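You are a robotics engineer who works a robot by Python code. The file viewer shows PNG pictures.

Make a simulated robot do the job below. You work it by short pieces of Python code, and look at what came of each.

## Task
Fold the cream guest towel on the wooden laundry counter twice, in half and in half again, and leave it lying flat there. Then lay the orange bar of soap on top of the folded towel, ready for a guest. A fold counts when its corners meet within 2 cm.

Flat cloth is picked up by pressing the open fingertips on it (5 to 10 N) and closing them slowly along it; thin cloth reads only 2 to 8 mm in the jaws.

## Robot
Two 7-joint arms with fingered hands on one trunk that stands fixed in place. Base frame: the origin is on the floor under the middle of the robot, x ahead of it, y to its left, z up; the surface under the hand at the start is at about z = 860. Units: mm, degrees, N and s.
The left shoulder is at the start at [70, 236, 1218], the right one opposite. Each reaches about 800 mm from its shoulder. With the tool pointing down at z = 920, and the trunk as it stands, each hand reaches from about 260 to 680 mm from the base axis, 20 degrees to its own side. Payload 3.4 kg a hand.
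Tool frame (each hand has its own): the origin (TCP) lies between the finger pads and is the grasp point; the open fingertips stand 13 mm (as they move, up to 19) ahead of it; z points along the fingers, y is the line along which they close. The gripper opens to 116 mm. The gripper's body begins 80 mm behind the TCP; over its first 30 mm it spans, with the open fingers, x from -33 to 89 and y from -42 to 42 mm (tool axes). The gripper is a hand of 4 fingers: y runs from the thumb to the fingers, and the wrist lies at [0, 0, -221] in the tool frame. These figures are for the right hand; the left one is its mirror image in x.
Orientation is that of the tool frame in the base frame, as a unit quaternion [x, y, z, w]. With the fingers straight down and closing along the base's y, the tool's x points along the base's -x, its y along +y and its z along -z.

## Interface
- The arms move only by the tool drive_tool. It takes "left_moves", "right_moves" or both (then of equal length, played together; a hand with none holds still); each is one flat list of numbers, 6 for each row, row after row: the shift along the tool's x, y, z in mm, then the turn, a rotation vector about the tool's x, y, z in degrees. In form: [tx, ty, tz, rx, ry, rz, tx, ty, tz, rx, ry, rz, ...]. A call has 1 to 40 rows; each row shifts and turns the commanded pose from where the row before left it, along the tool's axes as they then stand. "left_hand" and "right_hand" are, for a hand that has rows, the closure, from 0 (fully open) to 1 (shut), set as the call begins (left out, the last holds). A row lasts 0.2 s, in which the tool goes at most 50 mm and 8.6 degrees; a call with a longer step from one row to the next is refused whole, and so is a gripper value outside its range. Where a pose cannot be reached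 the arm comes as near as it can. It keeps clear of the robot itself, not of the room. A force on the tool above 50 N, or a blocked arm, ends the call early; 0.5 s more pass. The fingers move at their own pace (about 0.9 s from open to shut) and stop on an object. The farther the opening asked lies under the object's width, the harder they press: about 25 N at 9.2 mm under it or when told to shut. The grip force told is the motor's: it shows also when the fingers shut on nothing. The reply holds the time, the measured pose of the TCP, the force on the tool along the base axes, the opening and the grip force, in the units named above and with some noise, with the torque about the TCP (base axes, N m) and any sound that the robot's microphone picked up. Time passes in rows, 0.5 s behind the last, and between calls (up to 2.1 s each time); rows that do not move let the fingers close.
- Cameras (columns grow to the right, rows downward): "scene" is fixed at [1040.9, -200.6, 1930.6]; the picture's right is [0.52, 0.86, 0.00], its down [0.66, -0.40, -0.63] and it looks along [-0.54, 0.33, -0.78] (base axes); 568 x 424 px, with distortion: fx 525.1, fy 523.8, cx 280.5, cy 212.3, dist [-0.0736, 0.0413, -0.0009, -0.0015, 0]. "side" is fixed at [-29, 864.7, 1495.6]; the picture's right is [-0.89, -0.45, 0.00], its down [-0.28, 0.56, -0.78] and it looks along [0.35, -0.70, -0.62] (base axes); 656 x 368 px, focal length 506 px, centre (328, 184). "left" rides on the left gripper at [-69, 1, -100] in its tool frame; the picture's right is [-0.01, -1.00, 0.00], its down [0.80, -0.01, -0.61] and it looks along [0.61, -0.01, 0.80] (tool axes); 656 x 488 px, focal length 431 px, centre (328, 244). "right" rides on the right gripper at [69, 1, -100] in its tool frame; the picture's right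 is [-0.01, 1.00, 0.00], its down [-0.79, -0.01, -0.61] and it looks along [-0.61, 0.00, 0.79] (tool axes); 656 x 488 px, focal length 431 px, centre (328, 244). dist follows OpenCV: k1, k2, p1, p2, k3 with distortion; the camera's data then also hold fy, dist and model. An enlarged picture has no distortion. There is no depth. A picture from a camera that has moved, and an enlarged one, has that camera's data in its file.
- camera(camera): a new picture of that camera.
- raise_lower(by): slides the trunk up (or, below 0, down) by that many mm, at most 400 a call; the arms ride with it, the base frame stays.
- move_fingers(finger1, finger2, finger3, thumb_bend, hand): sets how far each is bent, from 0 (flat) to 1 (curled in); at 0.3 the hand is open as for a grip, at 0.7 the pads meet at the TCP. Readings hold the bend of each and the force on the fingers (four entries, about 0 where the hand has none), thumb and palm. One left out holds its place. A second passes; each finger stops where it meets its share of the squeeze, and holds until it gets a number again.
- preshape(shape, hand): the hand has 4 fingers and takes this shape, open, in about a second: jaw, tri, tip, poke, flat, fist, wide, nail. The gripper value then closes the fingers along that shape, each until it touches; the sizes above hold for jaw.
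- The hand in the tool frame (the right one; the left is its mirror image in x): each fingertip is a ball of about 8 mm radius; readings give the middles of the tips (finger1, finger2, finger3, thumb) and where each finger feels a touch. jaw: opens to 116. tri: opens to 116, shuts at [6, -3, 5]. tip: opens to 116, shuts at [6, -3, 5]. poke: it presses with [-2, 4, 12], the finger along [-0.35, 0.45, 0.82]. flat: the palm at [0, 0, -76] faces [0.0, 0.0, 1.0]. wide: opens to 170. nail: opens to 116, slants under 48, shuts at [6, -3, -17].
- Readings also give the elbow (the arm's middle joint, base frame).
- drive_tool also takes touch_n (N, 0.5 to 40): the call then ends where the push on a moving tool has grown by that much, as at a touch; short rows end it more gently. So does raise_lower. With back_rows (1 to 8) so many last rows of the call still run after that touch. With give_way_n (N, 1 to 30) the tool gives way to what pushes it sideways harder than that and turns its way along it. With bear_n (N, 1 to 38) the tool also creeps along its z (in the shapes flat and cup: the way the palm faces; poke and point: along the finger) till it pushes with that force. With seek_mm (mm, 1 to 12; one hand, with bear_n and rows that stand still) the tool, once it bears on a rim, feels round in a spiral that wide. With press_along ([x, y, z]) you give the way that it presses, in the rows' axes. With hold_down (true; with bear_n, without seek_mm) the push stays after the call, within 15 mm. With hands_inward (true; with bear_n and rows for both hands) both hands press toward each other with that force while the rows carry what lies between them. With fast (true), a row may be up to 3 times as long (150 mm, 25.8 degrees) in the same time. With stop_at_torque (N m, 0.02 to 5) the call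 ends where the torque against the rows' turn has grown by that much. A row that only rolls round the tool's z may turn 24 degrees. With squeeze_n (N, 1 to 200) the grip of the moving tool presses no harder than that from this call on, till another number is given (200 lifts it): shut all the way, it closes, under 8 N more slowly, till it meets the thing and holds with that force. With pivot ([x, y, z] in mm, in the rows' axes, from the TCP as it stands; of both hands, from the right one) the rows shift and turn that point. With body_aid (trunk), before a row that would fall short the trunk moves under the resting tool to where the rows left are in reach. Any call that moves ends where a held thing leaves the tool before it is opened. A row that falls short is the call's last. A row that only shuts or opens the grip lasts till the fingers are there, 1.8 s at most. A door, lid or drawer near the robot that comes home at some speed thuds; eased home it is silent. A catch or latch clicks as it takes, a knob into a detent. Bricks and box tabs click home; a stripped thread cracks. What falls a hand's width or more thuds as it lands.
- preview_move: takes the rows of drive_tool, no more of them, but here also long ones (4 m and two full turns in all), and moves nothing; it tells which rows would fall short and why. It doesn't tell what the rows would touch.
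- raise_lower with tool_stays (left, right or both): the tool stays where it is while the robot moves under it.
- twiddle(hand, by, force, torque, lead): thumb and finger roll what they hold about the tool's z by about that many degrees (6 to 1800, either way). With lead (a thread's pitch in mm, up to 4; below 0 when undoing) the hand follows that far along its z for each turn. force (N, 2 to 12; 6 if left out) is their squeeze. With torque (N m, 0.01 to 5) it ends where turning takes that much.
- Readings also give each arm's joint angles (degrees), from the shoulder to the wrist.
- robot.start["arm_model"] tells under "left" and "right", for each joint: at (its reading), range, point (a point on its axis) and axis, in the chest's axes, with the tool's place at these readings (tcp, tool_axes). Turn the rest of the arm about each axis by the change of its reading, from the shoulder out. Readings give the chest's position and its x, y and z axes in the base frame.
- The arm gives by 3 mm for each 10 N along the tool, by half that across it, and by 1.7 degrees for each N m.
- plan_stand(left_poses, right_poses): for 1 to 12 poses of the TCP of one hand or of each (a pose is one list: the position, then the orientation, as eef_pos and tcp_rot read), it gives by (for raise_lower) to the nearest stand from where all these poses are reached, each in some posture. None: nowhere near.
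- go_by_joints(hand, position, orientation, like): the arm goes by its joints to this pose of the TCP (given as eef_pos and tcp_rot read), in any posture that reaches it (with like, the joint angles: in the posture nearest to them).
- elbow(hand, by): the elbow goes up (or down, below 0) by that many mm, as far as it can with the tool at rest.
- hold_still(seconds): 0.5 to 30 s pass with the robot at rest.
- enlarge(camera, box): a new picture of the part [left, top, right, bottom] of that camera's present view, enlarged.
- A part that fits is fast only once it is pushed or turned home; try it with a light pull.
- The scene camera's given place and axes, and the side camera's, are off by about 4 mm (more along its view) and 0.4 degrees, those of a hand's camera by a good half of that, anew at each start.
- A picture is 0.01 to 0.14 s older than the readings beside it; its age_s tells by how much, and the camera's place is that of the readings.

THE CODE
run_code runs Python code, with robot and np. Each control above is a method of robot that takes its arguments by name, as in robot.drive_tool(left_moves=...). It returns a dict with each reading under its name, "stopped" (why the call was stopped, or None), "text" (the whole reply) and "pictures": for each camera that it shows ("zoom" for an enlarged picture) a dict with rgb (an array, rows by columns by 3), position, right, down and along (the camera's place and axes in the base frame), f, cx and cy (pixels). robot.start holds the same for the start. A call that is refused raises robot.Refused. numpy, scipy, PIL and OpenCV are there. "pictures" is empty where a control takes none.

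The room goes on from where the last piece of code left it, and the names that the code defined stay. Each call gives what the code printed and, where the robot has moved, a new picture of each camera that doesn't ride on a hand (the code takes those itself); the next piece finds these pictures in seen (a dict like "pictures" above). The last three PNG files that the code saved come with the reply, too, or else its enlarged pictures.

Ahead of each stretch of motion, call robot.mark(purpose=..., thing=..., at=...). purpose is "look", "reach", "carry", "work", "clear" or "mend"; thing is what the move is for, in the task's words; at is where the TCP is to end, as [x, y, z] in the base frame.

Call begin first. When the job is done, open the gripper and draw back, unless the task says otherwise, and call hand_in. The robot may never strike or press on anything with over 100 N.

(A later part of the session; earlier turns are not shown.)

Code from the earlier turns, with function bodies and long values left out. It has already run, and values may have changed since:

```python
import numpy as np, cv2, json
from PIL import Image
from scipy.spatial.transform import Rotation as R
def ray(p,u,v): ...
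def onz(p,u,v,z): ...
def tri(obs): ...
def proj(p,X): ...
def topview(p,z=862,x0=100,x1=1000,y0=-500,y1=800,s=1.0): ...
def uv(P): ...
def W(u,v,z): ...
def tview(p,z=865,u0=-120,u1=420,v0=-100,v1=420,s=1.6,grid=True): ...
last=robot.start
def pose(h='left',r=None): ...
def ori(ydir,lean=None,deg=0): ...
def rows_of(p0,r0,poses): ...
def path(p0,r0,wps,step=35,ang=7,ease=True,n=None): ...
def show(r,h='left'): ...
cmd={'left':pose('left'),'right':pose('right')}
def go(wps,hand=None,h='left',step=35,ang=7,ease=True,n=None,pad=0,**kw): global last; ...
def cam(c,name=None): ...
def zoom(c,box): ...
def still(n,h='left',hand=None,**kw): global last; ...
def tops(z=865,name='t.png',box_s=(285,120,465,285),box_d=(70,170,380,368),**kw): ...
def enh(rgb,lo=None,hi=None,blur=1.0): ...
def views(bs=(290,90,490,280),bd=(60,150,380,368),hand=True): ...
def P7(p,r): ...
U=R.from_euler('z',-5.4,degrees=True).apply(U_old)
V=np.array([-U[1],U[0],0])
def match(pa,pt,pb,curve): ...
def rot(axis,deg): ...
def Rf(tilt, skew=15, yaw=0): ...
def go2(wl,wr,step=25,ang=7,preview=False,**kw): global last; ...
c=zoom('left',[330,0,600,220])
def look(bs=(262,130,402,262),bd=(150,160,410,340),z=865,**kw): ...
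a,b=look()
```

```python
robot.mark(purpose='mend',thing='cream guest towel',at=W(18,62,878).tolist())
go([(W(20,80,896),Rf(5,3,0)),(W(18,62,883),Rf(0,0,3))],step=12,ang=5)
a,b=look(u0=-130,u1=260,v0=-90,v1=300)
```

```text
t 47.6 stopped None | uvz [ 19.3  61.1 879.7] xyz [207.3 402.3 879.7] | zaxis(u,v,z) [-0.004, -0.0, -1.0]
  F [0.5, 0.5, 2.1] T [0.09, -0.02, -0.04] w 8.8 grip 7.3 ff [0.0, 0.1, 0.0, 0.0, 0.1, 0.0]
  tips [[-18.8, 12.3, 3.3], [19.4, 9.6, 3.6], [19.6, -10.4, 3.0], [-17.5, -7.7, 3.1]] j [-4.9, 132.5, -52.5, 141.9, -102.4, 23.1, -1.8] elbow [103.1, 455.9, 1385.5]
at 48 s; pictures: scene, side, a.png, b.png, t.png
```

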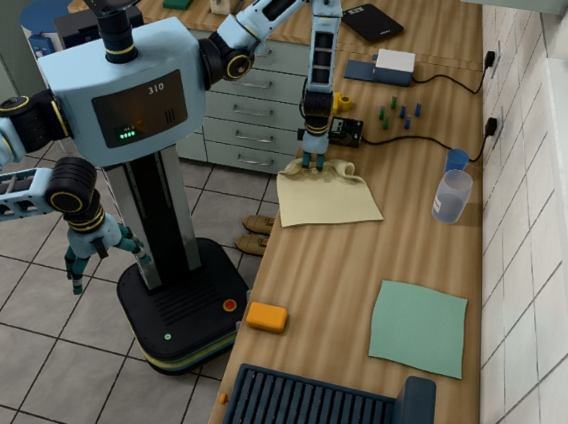

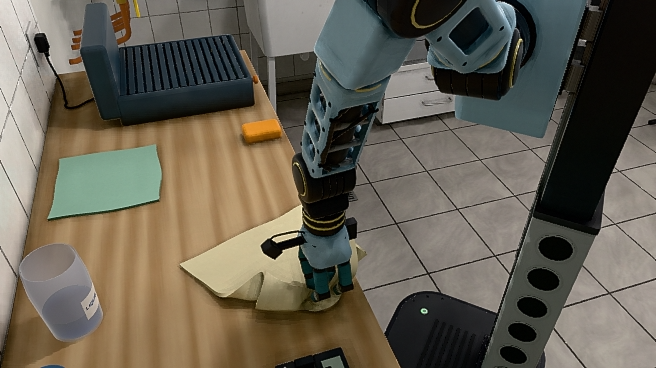

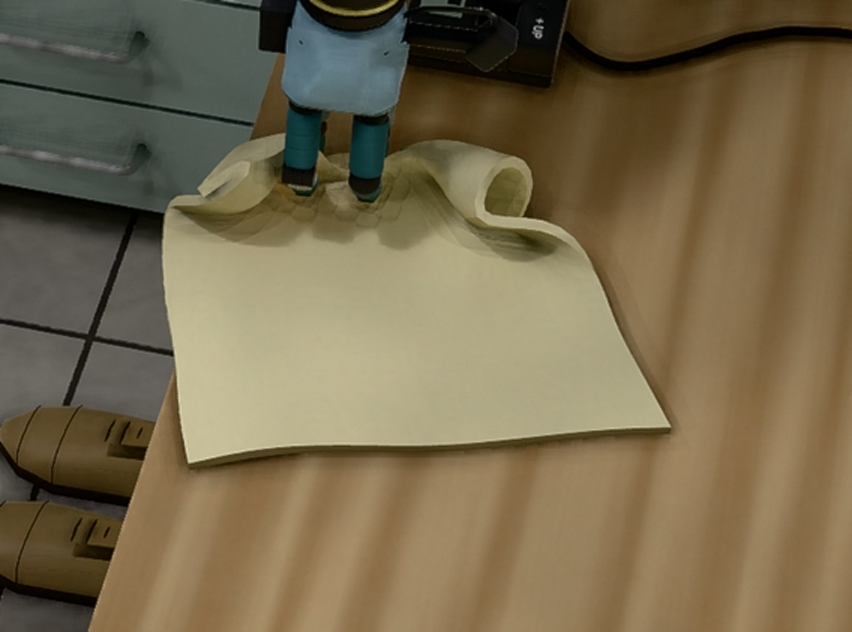

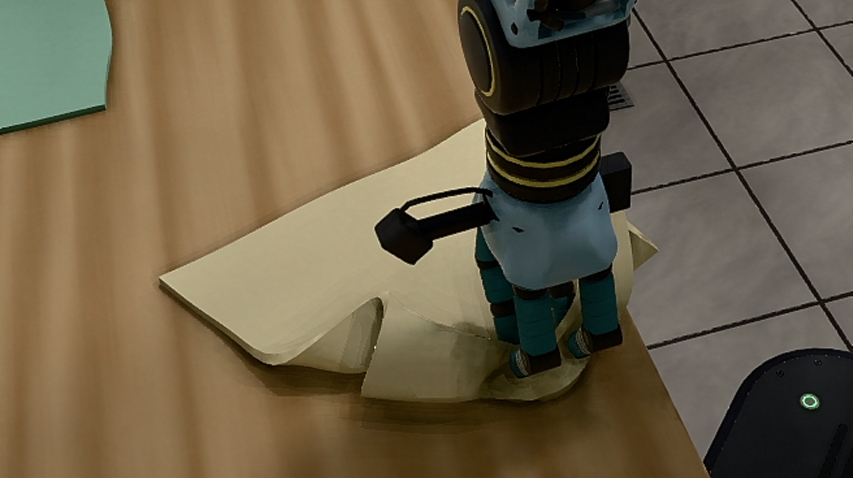

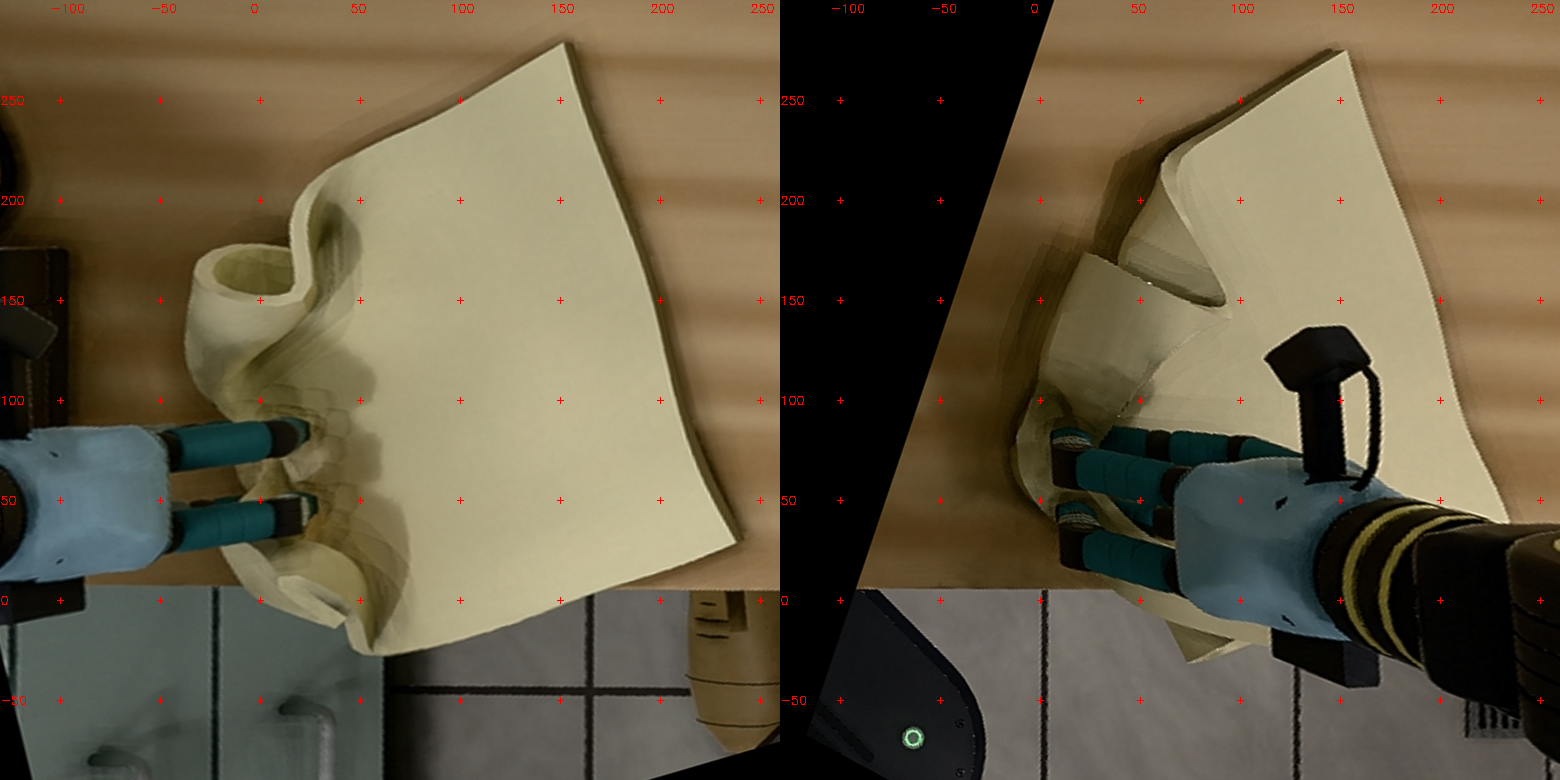

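```python
p,q=cmd['left']
go([(W(4,61,879.5),q),(W(-12,60,879.5),q)],hand=0.31,n=4,ease=False,squeeze_n=200)
a,b=look(u0=-130,u1=260,v0=-90,v1=300,bd=(150,180,410,368))
```

```text
t 49.1 stopped None | uvz [-12.1  58.6 878.5] xyz [183.1 422.6 878.5] | zaxis(u,v,z) [-0.006, -0.004, -1.0]
  F [-1.2, 0.3, 2.5] T [0.11, 0.08, 0.05] w 69.9 grip 6.4 ff [0.0, 0.0, 0.0, 0.1, 0.0, 0.0]
  tips [[-19.1, 48.5, 5.1], [19.6, 39.1, 5.1], [19.1, -40.7, 4.2], [-18.4, -42.3, 4.9]] j [-5.7, 135.7, -58.9, 141.3, -101.8, 16.6, -6.6] elbow [101.2, 447.7, 1392.6]
at 50 s; pictures: scene, side, a.png, b.png, t.png
```

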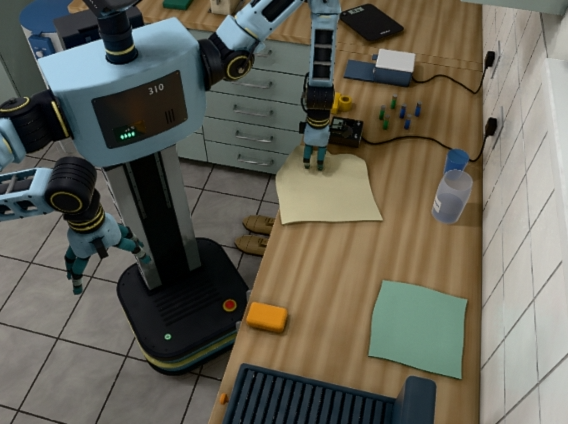

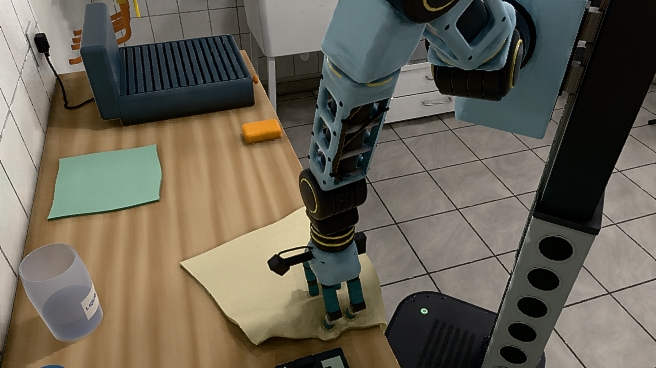

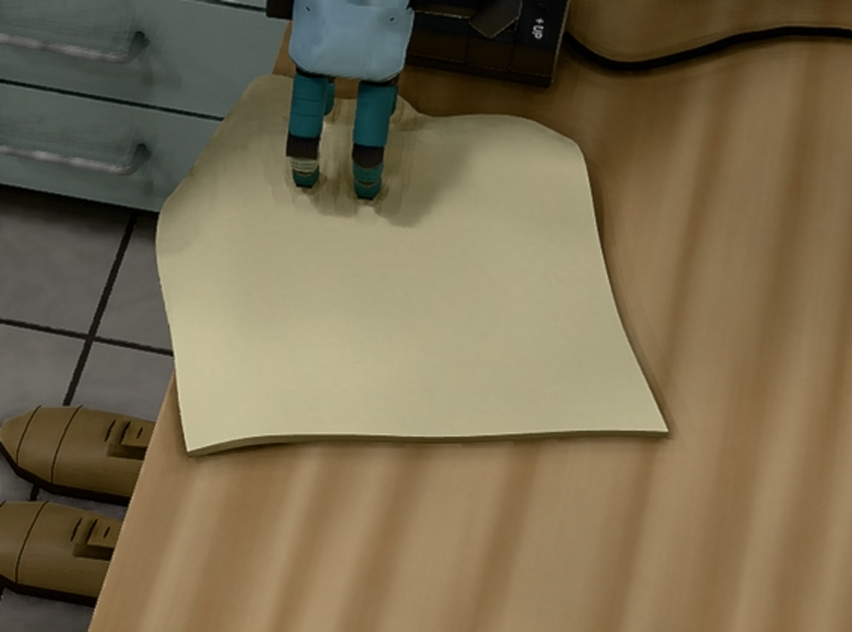

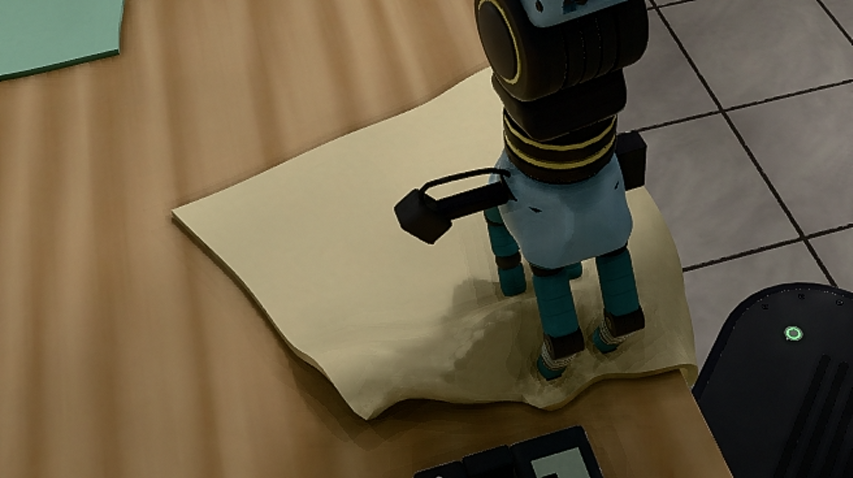

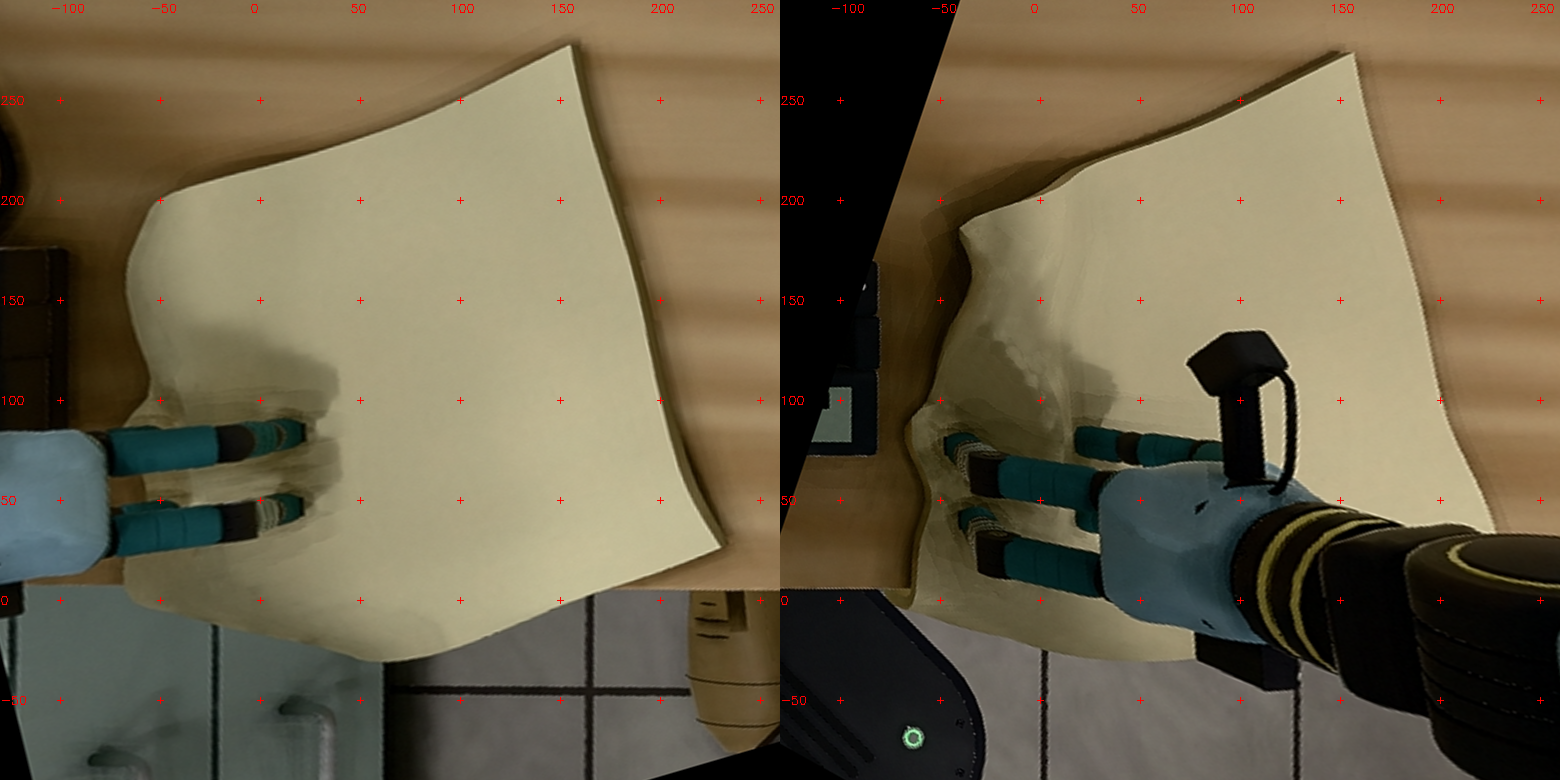

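```python
def Ro(az,tilt,skew=0):
    # az: direction (deg in u,v) from the grasp into the cloth; tool y along it; tilt>0: wrist leans away from the cloth
    d=np.cos(np.radians(az))*U+np.sin(np.radians(az))*V
    return ori(d,-d,tilt)*rot([0,1,0],skew) if tilt else ori(d)*rot([0,1,0],skew)
for az,t in ((90,60),(100,60),(100,50),(110,50),(100,45)):
    w=[(W(0,55,930),cmd['left'][1]),(W(60,-20,940),Ro(140,25)),(W(92,-50,895),Ro(az,t)),(W(88,-10,868),Ro(az,t))]
    print(az,t,robot.preview_move(left_moves=rows_of(*cmd['left'],w))['text'].split('\n')[0])
    print('   ',robot.plan_stand(left_poses=[P7(*w[-1]),P7(*w[-2])])['text'][:100])
print(robot.preview_move(left_moves=rows_of(*cmd['left'],[(W(0,55,930),cmd['left'][1]),(W(240,50,915),Ro(150,35)),(W(400,118,915),Ro(180,30)),(W(280,118,980),Ro(180,0)),(W(150,118,890),Ro(180,-35))]))['text'])
```

```text
90 60 left hand would fall short: row 1, 2, 3, 4 (row 1: joint 4 at its end (1 is at the shoulder); short by 27.0 mm and 0.0 degrees; another posture of the arm reaches the last pose; with body_aid the robot looks for a place from which the rows are in reach)
    by: 0.0
100 60 left hand would fall short: row 1, 2, 3, 4 (row 1: joint 4 at its end (1 is at the shoulder); short by 27.0 mm and 0.0 degrees; another posture of the arm reaches the last pose; with body_aid the robot looks for a place from which the rows are in reach)
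    by: 0.0
100 50 left hand would fall short: row 1, 2, 3, 4 (row 1: joint 4 at its end (1 is at the shoulder); short by 27.0 mm and 0.0 degrees; the last pose is in reach with the trunk moved by 50.0 mm; with body_aid the robot looks for a place from which the rows are in reach)
    by: 100.0
110 50 left hand would fall short: row 1, 2, 3, 4 (row 1: joint 4 at its end (1 is at the shoulder); short by 27.0 mm and 0.0 degrees; another posture of the arm reaches the last pose; with body_aid the robot looks for a place from which the rows are in reach)
    by: 100.0
100 45 left hand would fall short: row 1, 2, 3, 4 (row 1: joint 4 at its end (1 is at the shoulder); short by 27.0 mm and 0.0 degrees; the last pose is in reach with the trunk moved by 50.0 mm; with body_aid the robot looks for a place from which the rows are in reach)
    by: 100.0
left hand would fall short: row 1, 2 (row 1: joint 4 at its end (1 is at the shoulder); short by 27.0 mm and 0.0 degrees; another posture of the arm reaches the last pose; with body_aid the robot looks for a place from which the rows are in reach)
left fingertips at the last pose, as now bent (base frame): [[336.0, 381.0, 865.0], [313.0, 351.0, 868.0], [345.0, 319.0, 900.0], [372.0, 344.0, 901.0]]
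at 50 s; pictures: scene, side
```

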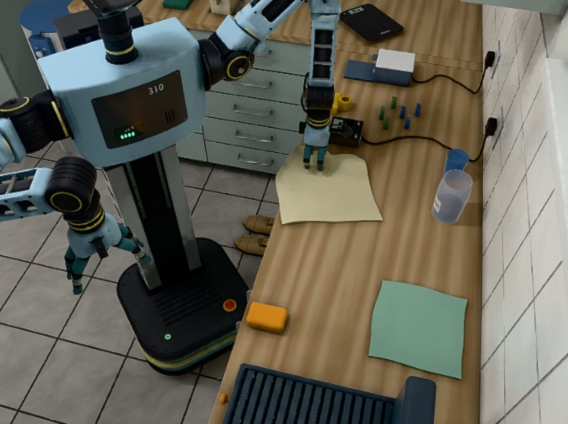

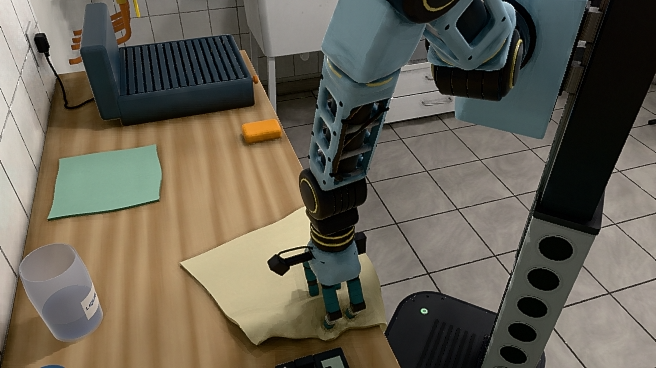

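```python
from scipy.optimize import least_squares
AM=robot.start['arm_model']['left']
def fk(q,chest):
    Rm=np.eye(3);t=np.zeros(3);pts=[]
    for i in range(7):
        p=np.array(AM['point'][i]);ax=np.array(AM['axis'][i]);ax=ax/np.linalg.norm(ax)
        pts.append(Rm@p+t+chest)
        Ri=R.from_rotvec(ax*np.radians(q[i]-AM['at'][i])).as_matrix()
        t=Rm@(p-Ri@p)+t;Rm=Rm@Ri
    return Rm@np.array(AM['tcp'])+t+chest,R.from_matrix(Rm@np.array(AM['tool_axes']).T),np.array(pts)
ch=np.array(last['chest position']);f=fk(last['left_joint angles'],ch);print(f[0],pose()[0],np.degrees((f[1].inv()*pose()[1]).magnitude()))
RG=np.array(AM['range'])
def ik(p,r,chest,q0,w=0.02,wc=0.0):
    mid=RG.mean(1);half=(RG[:,1]-RG[:,0])/2
    def res(q):
        a,b,_=fk(q,chest);return np.r_[a-p,np.degrees((b*r.inv()).as_rotvec())*3,w*(q-q0),wc*((q-mid)/half)**4]
    s=least_squares(res,np.clip(q0,RG[:,0]+.1,RG[:,1]-.1),bounds=(RG[:,0],RG[:,1]))
    return s.x,np.linalg.norm(s.fun[:6])
for dz in (100,150,200):
    c=ch+[0,0,dz];q=np.array(last['left_joint angles'])
    print('dz',dz)
    seq=[(W(-12,60,878+dz),cmd['left'][1]),(W(40,0,950),Ro(150,15)),(W(70,-30,920),Ro(120,35)),(W(92,-45,890),Ro(100,52)),(W(88,-8,866),Ro(100,52)),(W(240,50,915),Ro(150,30)),(W(400,118,915),Ro(180,15)),(W(280,118,980),Ro(180,0)),(W(150,118,890),Ro(180,-35)),(W(190,20,950),Ro(130,10)),(W(200,-8,866),Ro(90,55)),(W(200,250,890),Ro(90,-30)),(W(505,50,875),Ro(180,0))]
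    for p,r in seq:
        q,e=ik(p,r,c,q,wc=1.0);pts=fk(q,c)[2];print(uv(p),q,round(e,1),'elb',pts[3],'wr',pts[5])
```

```text
[182.2 422.  880.5] [183.1 422.6 878.5] 0.242522973749293
dz 100
[-12.  60. 978.] [  -0.3  132.8  -61.8  140.5 -101.    20.5   -9.9] 0.0 elb [  83.5  452.9 1485.6] wr [ 184.3  423.5 1199.4]
[ 40.   0. 950.] [ -45.4  124.4  -10.1  144.  -122.2   52.3    6.3] 21.4 elb [ 196.2  463.6 1404.2] wr [ 223.3  295.3 1151.5]
[ 70. -30. 920.] [ -66.   147.     9.2  144.  -126.    58.9    8.8] 55.7 elb [ 292.6  380.2 1387.3] wr [ 215.   229.2 1134.2]
[ 92. -45. 890.] [ -66.   147.     7.5  144.  -137.8   59.2   -2.7] 120.2 elb [ 292.2  381.  1387. ] wr [ 212.   235.  1131.7]
[ 88.  -8. 866.] [ -66.   147.     0.3  144.  -151.2   59.2    3. ] 111.8 elb [ 290.6  384.  1386. ] wr [ 198.4  259.2 1123.6]
[240.  50. 915.] [-66.  147.   28.  120.  -94.7  56.2   2.9] 51.7 elb [ 295.8  372.8 1392. ] wr [ 363.2  194.9 1153.8]
[400. 118. 915.] [-66.  147.   32.  100.3 -73.6  39.6   5.6] 94.7 elb [ 296.3  371.3 1393.3] wr [ 461.7  222.8 1184.8]
[280. 118. 980.] [-59.2 137.4  28.  109.1 -76.9  46.7   4. ] 0.0 elb [ 263.   410.2 1404.9] wr [ 432.7  259.5 1201.4]
[150. 118. 890.] [-59.8  70.5  17.7 112.8 -87.6  27.5 -50.9] 0.0 elb [  11.7  496.1 1253.2] wr [ 249.9  440.1 1071.4]
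[190.  20. 950.] [ -64.5  131.5   26.9  135.5 -112.9   58.1   -8.1] 0.0 elb [ 252.7  431.3 1378. ] wr [ 296.6  214.7 1168. ]
[200.  -8. 866.] [ -66.   147.    12.1  142.9 -152.7   61.6   -8.9] 125.7 elb [ 293.2  379.  1387.9] wr [ 224.9  221.  1136.4]
[200. 250. 890.] [ -66.   142.6    0.1   78.8   -8.7   44.3 -159.5] 70.6 elb [ 279.4  401.3 1381.1] wr [ 462.1  454.4 1142.9]
[505.  50. 875.] [-66.  147.   32.9 107.6 -87.   21.3  21.6] 157.9 elb [ 296.4  371.  1393.6] wr [ 429.6  200.6 1178.9]
dz 150
[ -12.   60. 1028.] [  -0.3  132.8  -61.8  140.5 -101.    20.5   -9.9] 0.0 elb [  83.5  452.9 1535.6] wr [ 184.3  423.5 1249.4]
[ 40.   0. 950.] [   1.4   90.1  -60.1  141.7 -143.9   72.8   -6.3] 0.0 elb [  84.4  508.8 1344.4] wr [ 194.2  289.1 1163.9]
[ 70. -30. 920.] [  42.7   57.2 -117.4  133.1 -164.   103.8   -6.5] 0.1 elb [ 175.1  451.5 1235.1] wr [ 147.2  179.  1101.3]
[ 92. -45. 890.] [  50.5   23.5 -143.7  115.5 -156.9  115.     7.6] 0.0 elb [ 253.8  328.9 1186.8] wr [  85.1  132.2 1026.3]
[ 88.  -8. 866.] [  53.3   25.8 -147.   110.9 -158.7  106.9    6.1] 0.0 elb [ 258.3  340.5 1198.1] wr [ 108.3  161.3 1002.3]
[240.  50. 915.] [  66.7   35.5 -110.3   97.9 -117.4   90.9   -1.6] 0.0 elb [ 284.7  372.3 1265.5] wr [ 385.7  132.4 1106.7]
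[400. 118. 915.] [  65.9   13.6  -95.    46.  -102.5   81.2   -8.5] 0.0 elb [ 317.6  272.  1255.2] wr [ 558.7  134.8 1128.9]
[280. 118. 980.] [  66.5   58.9  -91.5  104.2 -107.5   72.3    3.5] 0.0 elb [ 221.4  454.7 1302. ] wr [ 432.7  259.4 1201.4]
[150. 118. 890.] [ 16.5  85.4 -74.5 103.5 -44.    8.1 -84.2] 0.2 elb [  91.   505.6 1323.1] wr [ 250.1  439.9 1071.6]
[190.  20. 950.] [  39.9   65.2  -80.8  128.6 -134.1   84.   -26.9] 0.0 elb [ 163.4  471.7 1263.7] wr [ 296.6  214.8 1168. ]
[200.  -8. 866.] [  51.3   19.5 -135.5  101.6 -164.   108.7  -13. ] 0.0 elb [ 263.4  308.  1187.2] wr [159.7  97.1 993. ]
[200. 250. 890.] [  56.    30.   -65.5   11.6  -90.9   85.9 -159.2] 19.2 elb [ 283.8  349.3 1239. ] wr [ 521.8  475.2 1095.9]
[505.  50. 875.] [  58.    -6.8  -79.8   22.5 -115.6   66.1  -12.8] 0.1 elb [ 299.9  174.8 1230.6] wr [ 544.9   52.9 1096.4]
dz 200
[ -12.   60. 1078.] [  -0.3  132.8  -61.8  140.5 -101.    20.5   -9.9] 0.0 elb [  83.5  452.9 1585.6] wr [ 184.3  423.5 1299.4]
[ 40.   0. 950.] [   4.    81.5  -67.1  132.  -149.4   71.    -7.1] 0.0 elb [  85.3  501.9 1353. ] wr [ 194.2  289.  1163.9]
[ 70. -30. 920.] [  41.5   51.1 -120.3  122.  -164.    97.4   -3.6] 0.0 elb [ 185.6  432.7 1265.9] wr [ 147.2  179.  1101.3]
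[ 92. -45. 890.] [  41.5   24.2 -138.6  102.8 -164.   109.8    1.9] 0.0 elb [ 224.3  330.2 1211.6] wr [  85.1  132.2 1026.3]
[ 88.  -8. 866.] [  44.8   24.4 -143.    97.5 -162.6  101.4    2.8] 0.0 elb [ 234.3  332.7 1220.7] wr [ 108.3  161.3 1002.3]
[240.  50. 915.] [  58.4   31.8 -107.6   88.  -122.8   87.4   -4.4] 0.0 elb [ 275.5  356.2 1281.9] wr [ 385.7  132.4 1106.7]
[400. 118. 915.] [  59.5    2.   -91.    22.9 -106.3   75.5  -18.7] 0.1 elb [ 305.9  216.1 1278.9] wr [ 558.5  134.8 1128.9]
[280. 118. 980.] [  57.6   55.1  -88.1   97.7 -112.5   68.5    1.9] 0.0 elb [ 222.2  443.3 1323.1] wr [ 432.7  259.4 1201.4]
[150. 118. 890.] [  56.3   74.3 -124.6   92.4 -137.7  -10.3   15.9] 0.1 elb [ 141.2  492.2 1351.4] wr [ 249.9  440.1 1071.4]
[190.  20. 950.] [  73.8   55.5 -125.5  120.2 -130.9   65.3  -13.4] 0.0 elb [ 232.4  447.4 1354.2] wr [ 296.6  214.7 1168. ]
[200.  -8. 866.] [  49.4   10.3 -143.2   87.8 -157.3   99.8   -6.9] 0.0 elb [ 261.8  267.6 1224.2] wr [159.7  97.1 993. ]
[200. 250. 890.] [  52.1   28.9  -71.2   11.5  -84.6   76.9 -159.8] 34.7 elb [ 274.7  344.  1270.9] wr [ 502.4  464.2 1107.8]
[505.  50. 875.] [  54.7  -11.5  -87.    11.4 -108.6   54.8  -17.3] 15.4 elb [ 284.7  152.7 1268.1] wr [ 523.3   61.2 1101.8]
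at 50 s; pictures: none, as the robot has not moved
```

```python
rng=np.random.default_rng(0)
def sols(p,r,c,n=14):
    out=[]
    for i in range(n):
        q0=RG[:,0]+rng.random(7)*(RG[:,1]-RG[:,0])
        q,e=ik(p,r,c,q0,w=0.0,wc=1.0)
        if e<1.5 and not any(np.abs(q-o).max()<8 for o in out): out.append(q)
    return out
import time;t0=time.time()
for dz in (100,150,200):
  for nm,p,r in (('g1 50',W(88,-8,866),Ro(100,50)),('g1 40',W(88,-8,866),Ro(100,40)),('g1 50 az120',W(88,-8,866),Ro(120,50)),('g2 50',W(200,-8,866),Ro(90,50))):
    for q in sols(p,r,ch+[0,0,dz]):
        pts=fk(q,ch+[0,0,dz])[2];print(dz,nm,q,'margin',round(np.minimum(q-RG[:,0],RG[:,1]-q).min()),'elb',pts[3],'wr',pts[5])
print(time.time()-t0)
```

```text
100 g1 50 [-45.2  31.4 -32.6 124.6 126.8  86.  -69.4] margin 19 elb [ -84.4  364.8 1130.7] wr [ 111.   165.4 1008.3]
100 g1 50 [-41.9  35.4 -36.4 124.5 -50.5 -89.5 113.4] margin 19 elb [ -68.4  380.  1129.3] wr [ 110.9  165.3 1008.2]
100 g1 50 [  59.8   31.9 -147.   124.6 -159.7  111.4    4.5] margin 0 elb [ 265.7  366.5 1177.1] wr [ 111.   165.3 1008.3]
100 g1 50 [150.8 134.4 129.3 124.6 138.3  98.8 -57.7] margin 13 elb [ -15.5  415.3 1128.5] wr [ 111.   165.4 1008.3]
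100 g1 40 [-37.7  46.5 -38.1 131.1 -32.2 -90.9 116.1] margin 13 elb [ -35.1  421.8 1145.3] wr [ 126.5  187.8 1035.5]
100 g1 40 [-47.9  34.  -26.3 131.2 140.6  83.  -74.8] margin 13 elb [ -86.4  378.1 1142.3] wr [ 126.5  187.8 1035.6]
100 g1 40 [153.  126.3 130.3 131.1 -26.6 -95.4 124. ] margin 13 elb [   4.8  442.8 1149.9] wr [ 126.5  187.8 1035.5]
100 g1 40 [150.1 127.9 133.4 131.2 152.   94.4 -57.9] margin 12 elb [  -5.1  438.5 1148.6] wr [ 126.5  187.8 1035.6]
100 g1 40 [  65.    41.4 -147.   131.  -164.   101.2   -2.2] margin 0 elb [ 254.9  404.6 1206. ] wr [ 127.8  186.3 1035.4]
100 g1 50 az120 [-43.6   8.  -22.4 120.4 -59.  -88.8 105.5] margin 22 elb [ -98.6  262.6 1102.2] wr [ 164.5  140.7 1008.2]
100 g1 50 az120 [  65.    28.6 -142.1  120.4 -137.4  105.4   16. ] margin 5 elb [ 285.4  350.9 1193.1] wr [ 164.6  140.7 1008.3]
100 g1 50 az120 [157.1 143.8 132.8 120.4 146.6 111.5 -52.8] margin 3 elb [  -2.7  380.1 1095.9] wr [ 164.5  140.8 1008.3]
100 g2 50 [-35.6  13.4 -33.5 117.3 119.7  77.7 -88.3] margin 27 elb [ -67.5  283.6 1084.6] wr [ 167.9  105.5 1008.3]
100 g2 50 [-32.8  17.2 -36.6 117.3 -57.7 -81.3  93.9] margin 27 elb [ -55.   300.1 1081.6] wr [ 167.8  105.5 1008.2]
100 g2 50 [  70.6   13.4 -146.5  117.3 -146.3  103.9   -0.7] margin 1 elb [ 316.2  283.5 1206.4] wr [ 167.9  105.5 1008.3]
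150 g1 50 [-38.   31.4 -37.5 112.5 -51.4 -83.9 117.9] margin 28 elb [ -61.7  363.2 1163.1] wr [ 110.9  165.3 1008.2]
150 g1 50 [-41.9  26.6 -32.2 112.6 125.   79.6 -65.4] margin 24 elb [ -80.   344.2 1164.7] wr [ 111.   165.4 1008.3]
150 g1 50 [155.1 138.2 126.1 112.6 138.9  93.7 -52.8] margin 9 elb [  -7.1  400.5 1162.2] wr [ 111.   165.4 1008.3]
150 g1 50 [  54.3   27.3 -147.   112.6 -159.7  105.2    5.4] margin 0 elb [ 258.9  347.2 1203.2] wr [ 111.   165.3 1008.3]
150 g1 40 [-34.6  41.7 -39.9 119.6 -34.  -84.3 118.5] margin 24 elb [ -34.8  403.9 1177.6] wr [ 126.5  187.8 1035.5]
150 g1 40 [-45.   28.6 -26.2 119.6 138.1  75.5 -73. ] margin 21 elb [ -86.2  355.2 1175.8] wr [ 126.5  187.8 1035.6]
150 g1 40 [  59.4   35.8 -147.   119.6 -164.    95.5    0.6] margin 0 elb [ 256.3  382.7 1230.4] wr [ 127.   187.2 1035.5]
150 g1 50 az120 [-39.    8.4 -22.8 108.6 -57.3 -85.3 112.6] margin 27 elb [ -81.   264.7 1139.8] wr [ 164.5  140.7 1008.2]
150 g1 50 az120 [  55.2   28.3 -138.   108.6 -143.5  102.7   11.4] margin 9 elb [ 263.   348.3 1208.7] wr [ 164.6  140.7 1008.3]
150 g1 50 az120 [  58.7   24.6 -142.6  108.6   40.7  -99.9 -165.1] margin 4 elb [ 276.7  333.4 1216.2] wr [ 164.5  140.8 1008.3]
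150 g2 50 [  60.8   14.7 -144.2  105.7 -153.3  101.1   -5.1] margin 3 elb [ 293.1  288.8 1217.2] wr [ 167.9  105.5 1008.3]
150 g2 50 [-28.8  16.8 -38.  105.7 -57.3 -77.6 101.6] margin 37 elb [ -38.8  297.8 1123.2] wr [ 167.8  105.5 1008.2]
150 g2 50 [-32.3  12.1 -33.2 105.7 118.9  73.  -81.2] margin 34 elb [ -54.5  277.4 1126.3] wr [ 167.9  105.5 1008.3]
200 g1 50 [-34.7  25.6 -36.8  99.3 -54.2 -77.  121.9] margin 31 elb [ -55.7  338.2 1196. ] wr [ 110.9  165.3 1008.2]
200 g1 50 [159.7 142.9 122.8  99.3 139.2  88.4 -47.6] margin 4 elb [   4.   381.5 1194.7] wr [ 111.   165.4 1008.3]
200 g1 50 [  47.2   24.1 -145.1   99.4 -161.2   99.2    4.1] margin 2 elb [ 241.8  332.4 1227.1] wr [ 111.   165.3 1008.3]
200 g1 50 [-38.5  20.3 -30.5  99.3 121.3  72.2 -61.4] margin 28 elb [ -73.5  316.8 1197.9] wr [ 111.   165.4 1008.3]
200 g1 50 [160.7 142.4 121.4  99.3 -40.  -88.9 133. ] margin 5 elb [   7.8  383.3 1194.8] wr [ 110.9  165.4 1008.2]
200 g1 40 [157.3 137.5 127.5 107.1 149.4  82.2 -51.9] margin 10 elb [   2.4  403.7 1211.4] wr [ 126.5  187.8 1035.6]
200 g1 40 [-32.4  35.2 -39.5 107.1 -37.2 -76.8 120. ] margin 34 elb [ -36.8  378.3 1208.7] wr [ 126.5  187.8 1035.5]
200 g1 40 [  53.    30.8 -146.1  107.1 -164.    89.6    1.9] margin 0 elb [ 249.7  361.8 1253.4] wr [ 126.6  187.8 1035.6]
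200 g1 40 [159.1 136.5 125.3 107.1 -29.5 -82.9 129.4] margin 10 elb [   8.9  406.8 1212. ] wr [ 126.4  187.8 1035.5]
200 g1 40 [-42.4  20.8 -23.8 107.1 133.7  66.5 -72.1] margin 24 elb [ -85.8  322.  1208.4] wr [ 126.5  187.8 1035.6]
200 g1 50 az120 [  49.8   22.8 -139.2   95.4   36.5  -95.8 -169.2] margin 3 elb [ 254.1  324.1 1234.7] wr [ 164.5  140.8 1008.3]
200 g1 50 az120 [-33.6   8.  -23.8  95.4 -56.5 -81.3 119.6] margin 31 elb [ -58.9  262.2 1176.4] wr [ 164.5  140.7 1008.2]
200 g1 50 az120 [  46.9   25.6 -134.8   95.5 -147.4   97.8    7.9] margin 12 elb [ 242.7  335.4 1229.5] wr [ 164.6  140.8 1008.3]
200 g2 50 [-24.2  14.9 -39.5  92.5 -58.  -73.3 109.3] margin 38 elb [ -20.2  288.3 1163.6] wr [ 167.8  105.5 1008.2]
200 g2 50 [  52.2   13.4 -142.4   92.5 -157.7   96.    -7.8] margin 5 elb [ 269.3  282.1 1235.1] wr [ 167.9  105.5 1008.3]
200 g2 50 [-28.    9.8 -33.2  92.5 116.9  68.4 -73.7] margin 33 elb [ -36.8  266.8 1166.5] wr [ 167.9  105.5 1008.3]
29.950539350509644
at 50 s; pictures: none, as the robot has not moved
```

```python
FL=rot([0,0,1],180)
def trace(seq,q,c,wc=1.0):
    p0,r0=seq[0]
    q,e=ik(p0,r0,c,q,w=0.02,wc=wc)
    print('  ',uv(p0),q,round(e,1))
    for p,r in seq[1:]:
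        for pp,rr in path(p0,r0,[(p,r)],ease=False): q,e=ik(pp,rr,c,q,w=0.05,wc=wc)
        p0,r0=p,r;pts=fk(q,c)[2];print('  ',uv(p),q,round(e,1),'elb',pts[3])
seq=[(W(88,-8,866),Ro(100,52)),(W(240,50,915),Ro(150,30)),(W(400,118,915),Ro(180,15)),(W(280,118,980),Ro(180,0)),(W(150,118,890),Ro(180,-35)),(W(190,20,950),Ro(130,10)),(W(180,-8,866),Ro(90,55)),(W(180,125,990),Ro(90,10)),(W(180,255,890),Ro(90,-20)),(W(505,50,875),Ro(180,0))]
c=ch+[0,0,130]
print('opt1 a');trace(seq,np.array([-38,31,-37,112,-51,-84,118.]),c)
print('opt1 b');trace(seq,np.array([-38,31,-37,112,129,84,-62.]),c)
s2=[(p,r*FL) for p,r in seq]
print('opt2 a');trace(s2,np.array([-38,31,-37,112,-51,-84,-62.]),c)
print('opt2 b');trace(s2,np.array([-38,31,-37,112,129,84,118.]),c)
```

```text
opt1 a
   [ 88.  -8. 866.] [-39.5  31.9 -37.5 115.9 -53.7 -86.5 116.7] 0.0
   [240.  50. 915.] [  -2.2   -8.3  -12.   101.3  -37.8 -112.   107. ] 0.0 elb [  87.7  190.1 1077.5]
   [400. 118. 915.] [  38.5  -14.7    5.4   51.1  -24.4 -101.1  139.4] 0.0 elb [ 257.2  168.7 1158.4]
   [280. 118. 980.] [  13.9  -15.7   15.1  106.4  -20.4 -115.   114.9] 0.1 elb [ 160.8  168.8 1097.4]
   [150. 118. 890.] [-11.1  -7.2  45.3 107.3  37.9 -93.9  92.5] 0.0 elb [  37.3  221.7 1075.3]
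   [190.  20. 950.] [ -17.7   15.2   -9.9  131.5    1.6 -112.8  100. ] 0.0 elb [  16.2  302.8 1086.9]
   [180.  -8. 866.] [-24.8  26.8 -48.1 108.7 -56.2 -87.6 109.3] 0.0 elb [ -19.1  339.7 1109.7]
   [180. 125. 990.] [  -9.9   43.4   -2.2  126.4   34.4 -102.1   69.6] 0.0 elb [  63.9  422.8 1147.1]
   [180. 255. 890.] [ 38.7  33.8 -17.3  38.6  47.5 -95.3  28.1] 0.2 elb [ 236.4  380.3 1184.7]
   [505.  50. 875.] [ 44.8 -11.  -27.1  34.7  11.9 -79.8 160. ] 0.1 elb [ 275.5  170.3 1177.9]
opt1 b
   [ 88.  -8. 866.] [-40.2  31.1 -36.6 115.9 125.6  85.8 -63.9] 0.0
   [240.  50. 915.] [ -2.9 -11.7  -9.6 101.3 138.4 110.  -75.6] 0.0 elb [  85.   175.4 1080.1]
   [400. 118. 915.] [ 38.9 -17.6  11.3  51.2 149.2  99.9 -43. ] 0.0 elb [ 256.5  158.1 1161.8]
   [280. 118. 980.] [ 14.5 -17.5  16.5 106.4 157.5 114.4 -66.8] 0.0 elb [ 162.4  161.3 1100.1]
   [150. 118. 890.] [  50.3  -23.   107.6  107.3  157.9  102.2 -142.6] 0.1 elb [ 266.3  153.8 1174.1]
   [190.  20. 950.] [ 107.2  -23.   147.   117.5   86.5   47.8 -172. ] 78.8 elb [ 322.8  142.6 1401.7]
   [180.  -8. 866.] [  80.   -23.   147.    89.    73.1   18.1 -172. ] 206.5 elb [ 319.4  142.8 1279.8]
   [180. 125. 990.] [ 113.3  -23.   147.   105.1   52.8   39.3 -172. ] 65.2 elb [ 315.7  142.5 1428.2]
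   [180. 255. 890.] [  71.    19.8  147.    21.5   48.9   78.5 -172. ] 9.0 elb [ 300.3  342.5 1244. ]
   [505.  50. 875.] [ 69.  -23.  147.   14.3  27.7  59.9 -27.3] 7.6 elb [ 301.9  142.9 1233.7]
opt2 a
   [ 88.  -8. 866.] [-39.1  32.3 -38.  115.9 -53.4 -86.9 -63. ] 0.0
   [240.  50. 915.] [  -2.1   -7.7  -12.4  101.3  -37.  -112.3  -72.5] 0.0 elb [  88.3  193.  1077. ]
   [400. 118. 915.] [  38.4  -14.2    4.3   51.2  -23.3 -101.4  -40.1] 0.0 elb [ 257.3  170.7 1157.8]
   [280. 118. 980.] [  13.9  -15.7   15.1  106.4  -20.3 -115.   -65.1] 0.1 elb [ 160.7  168.8 1097.3]
   [150. 118. 890.] [-10.2  -8.   46.2 107.3  37.  -94.5 -88.3] 0.0 elb [  41.1  218.2 1075.1]
   [190.  20. 950.] [ -17.7   15.1   -9.8  131.5    1.5 -112.8  -80.1] 0.0 elb [  16.1  302.1 1086.8]
   [180.  -8. 866.] [-24.4  27.1 -48.5 108.7 -55.9 -87.9 -70.5] 0.0 elb [ -17.6  340.9 1109.6]
   [180. 125. 990.] [  -9.8   44.7   -2.8  126.4   35.3 -101.5 -109.5] 0.0 elb [  64.8  426.8 1150.9]
   [180. 255. 890.] [  39.    34.3  -19.1   38.5   49.1  -94.9 -151.6] 0.2 elb [ 236.4  381.8 1186. ]
   [505.  50. 875.] [ 45.6  -9.6 -31.8  34.8  16.5 -79.4 -18.5] 0.1 elb [ 277.8  174.9 1178.9]
opt2 b
   [ 88.  -8. 866.] [-40.6  30.7 -36.2 115.9 125.4  85.4 115.9] 0.0
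   [240.  50. 915.] [ -2.9 -12.1  -9.3 101.4 138.  109.7 104.1] 0.0 elb [  84.7  173.7 1080.5]
   [400. 118. 915.] [ 38.9 -17.9  12.   51.2 148.5  99.8 136.8] 0.0 elb [ 256.4  157.1 1162.1]
   [280. 118. 980.] [ 14.6 -18.   16.9 106.4 156.9 114.3 112.7] 0.0 elb [ 162.9  159.1 1100.9]
   [150. 118. 890.] [ 50.2 -23.  107.5 107.3 158.  102.3  37.5] 0.2 elb [ 266.   153.8 1173.8]
   [190.  20. 950.] [107.1 -23.  147.  125.9 105.2  50.  -15.3] 74.3 elb [ 322.9  142.6 1401.5]
   [180.  -8. 866.] [  76.4  -23.   147.   124.5  164.    76.6 -102.2] 152.4 elb [ 314.7  142.9 1264.5]
   [180. 125. 990.] [117.  -23.  147.  124.3 102.8  37.1 -52.7] 16.6 elb [ 310.   142.5 1444. ]
   [180. 255. 890.] [ 74.6  10.7 129.9  38.6  68.3  75.7  -2.5] 0.2 elb [ 320.   307.7 1260.8]
   [505.  50. 875.] [ 69.  -23.  147.   14.4  27.7  59.9 152.7] 7.7 elb [ 302.   142.9 1233.7]
at 50 s; pictures: none, as the robot has not moved
```

```python
robot.mark(purpose='clear',thing='cream guest towel',at=W(-12,59,1028).tolist())
last=robot.raise_lower(by=150);show(last);print(last['chest position'])
cmd['left']=pose('left');cmd['right']=pose('right')
a,b=look(u0=-130,u1=260,v0=-90,v1=300,bd=(150,180,410,368))
LH=cam('left','l.png')
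Image.fromarray(np.hstack([tview(q,865,u0=-130,u1=260,v0=-90,v1=300,s=1.6) for q in (a,b,LH)])).save('t.png')
for az,t in ((90,55),(100,55),(100,50),(110,50),(100,45)):
    w=[(W(40,0,950),Ro(150,15)),(W(70,-30,920),Ro(120,35)),(W(92,-45,890),Ro(az,t)),(W(88,-8,866),Ro(az,t))]
    print(az,t,robot.preview_move(left_moves=rows_of(*cmd['left'],path(*cmd['left'],w)))['text'].split('\n')[0])
```

```text
t 52.5 stopped None | uvz [ -11.2   60.  1028.1] xyz [ 184.8  423.  1028.1] | zaxis(u,v,z) [-0.005, -0.002, -1.0]
  F [-0.1, 1.1, -0.7] T [0.0, 0.02, -0.03] w 79.7 grip 0.0 ff [0.1, 0.0, 0.0, 0.1, 0.0, 0.0]
  tips [[-18.5, 47.7, 3.9], [19.3, 47.1, 5.1], [19.0, -46.9, 5.0], [-17.7, -47.7, 4.7]] j [-5.8, 135.3, -59.0, 141.1, -102.4, 16.5, -6.3] elbow [102.0, 444.6, 1545.7]
[1.5, 1.8, 1367.2]
90 55 left hand would fall short: row 16, 17, 19 (row 16: joint 3, 6 at its end (1 is at the shoulder); short by 3.0 mm and 4.0 degrees; another posture of the arm reaches the last pose; with body_aid the robot looks for a place from which the rows are in reach)
100 55 every row is in reach
100 50 every row is in reach
110 50 every row is in reach
100 45 every row is in reach
at 53 s; pictures: scene, side, b.png, l.png, t.png
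```

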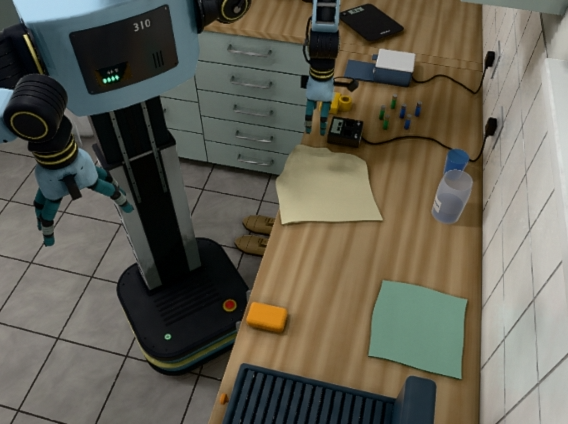

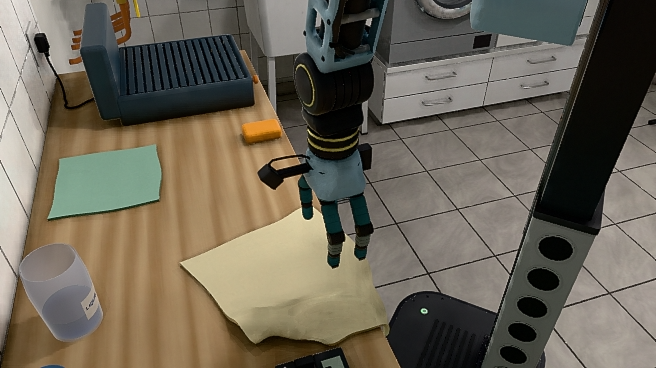

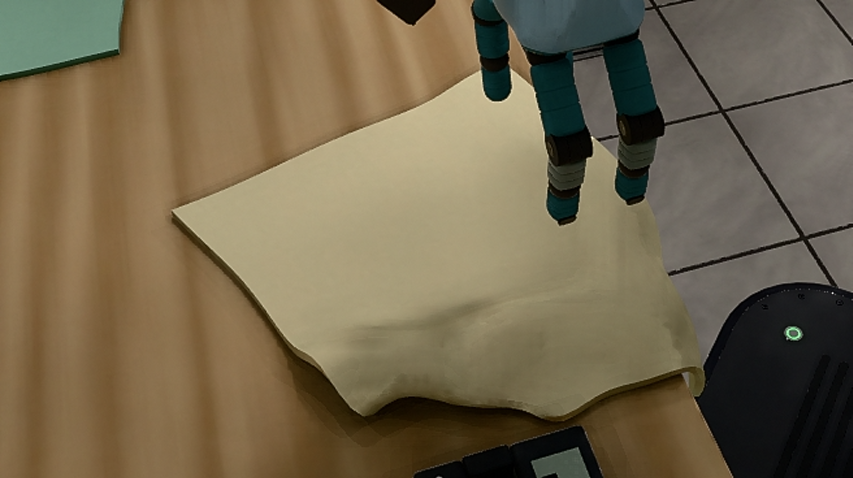

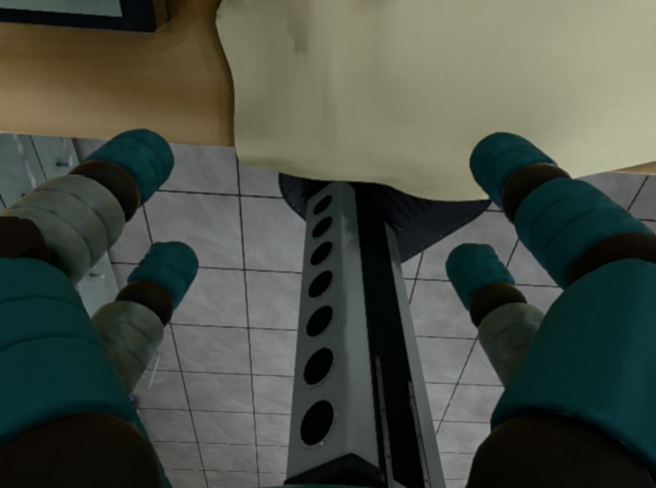

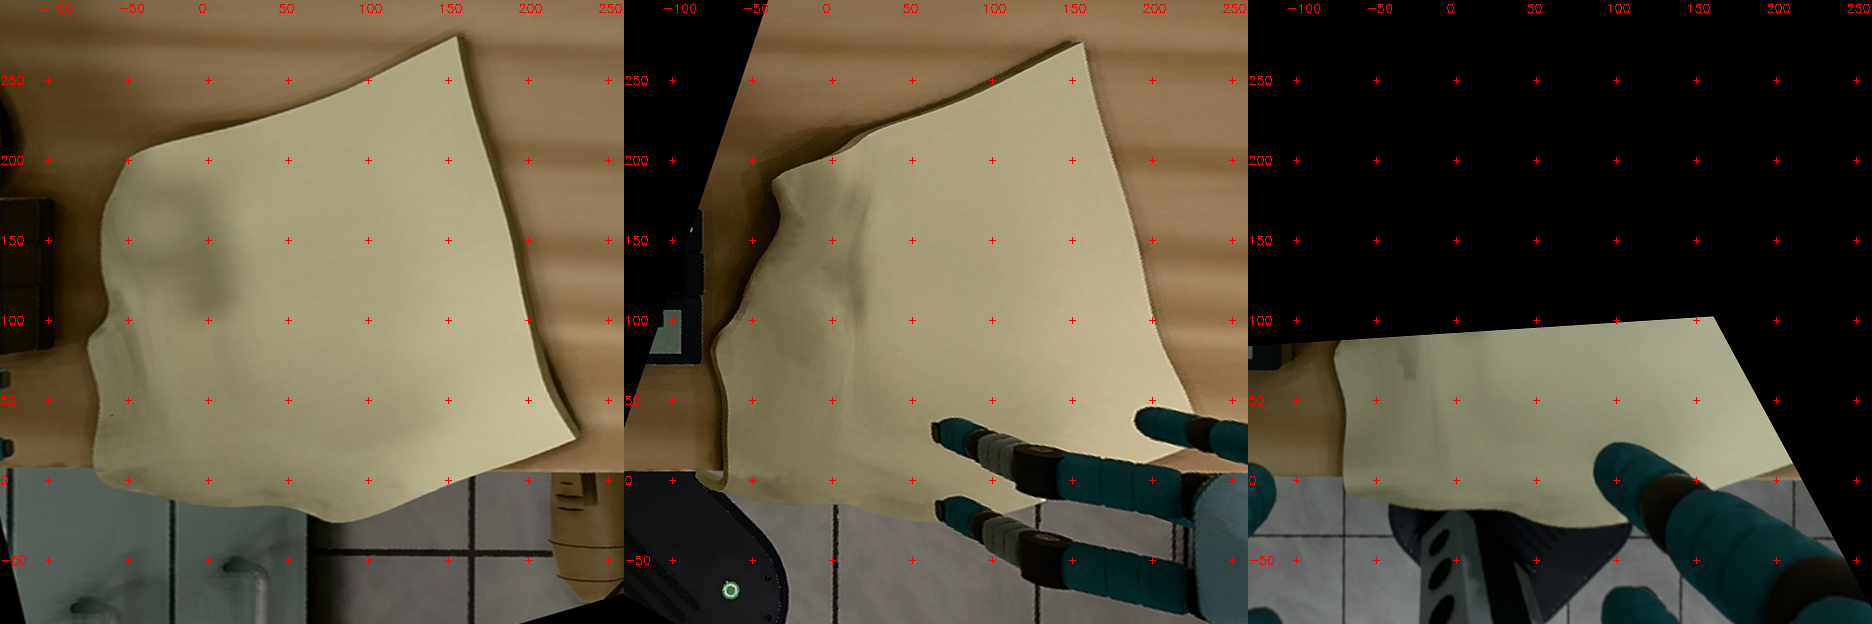

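```python
robot.mark(purpose='reach',thing='cream guest towel',at=W(92,-12,872).tolist())
Rg=Ro(100,54)
w=[(W(40,0,965),Ro(150,15)),(W(76,-40,925),Ro(120,35)),(W(98,-52,872),Rg)]
print(robot.preview_move(left_moves=rows_of(*cmd['left'],path(*cmd['left'],w)))['text'].split('\n')[0])
go(w,hand=0.33)
LH=cam('left','l.png')
a=zoom('scene',[250,130,370,240]);Image.fromarray(a['rgb']).save('a.png')
Image.fromarray(tview(LH,865,u0=-60,u1=200,v0=-70,v1=120,s=3)).save('t.png')
```

```text
left hand would fall short: row 3, 4, 6, 7, 8 (row 3: joint 4 at its end (1 is at the shoulder); short by 10.0 mm and 3.0 degrees; another posture of the arm reaches the last pose; with body_aid the robot looks for a place from which the rows are in reach)
t 53.7 stopped None | uvz [   4.9   41.4 1007.7] xyz [ 183.1  398.4 1007.7] | zaxis(u,v,z) [-0.073, 0.02, -0.997]
  F [-0.7, 0.1, 0.2] T [0.0, 0.0, 0.0] w 78.1 grip 0.0 ff [0.1, 0.0, 0.0, 0.1, 0.0, 0.1]
  tips [[-19.3, 47.2, 4.0], [19.3, 47.1, 5.1], [19.0, -46.9, 5.0], [-17.7, -47.7, 4.7]] j [-4.4, 125.2, -55.8, 143.8, -122.3, 31.8, 4.7] elbow [97.4, 474.5, 1505.7]
at 54 s; pictures: scene, side, l.png, a.png, t.png
```

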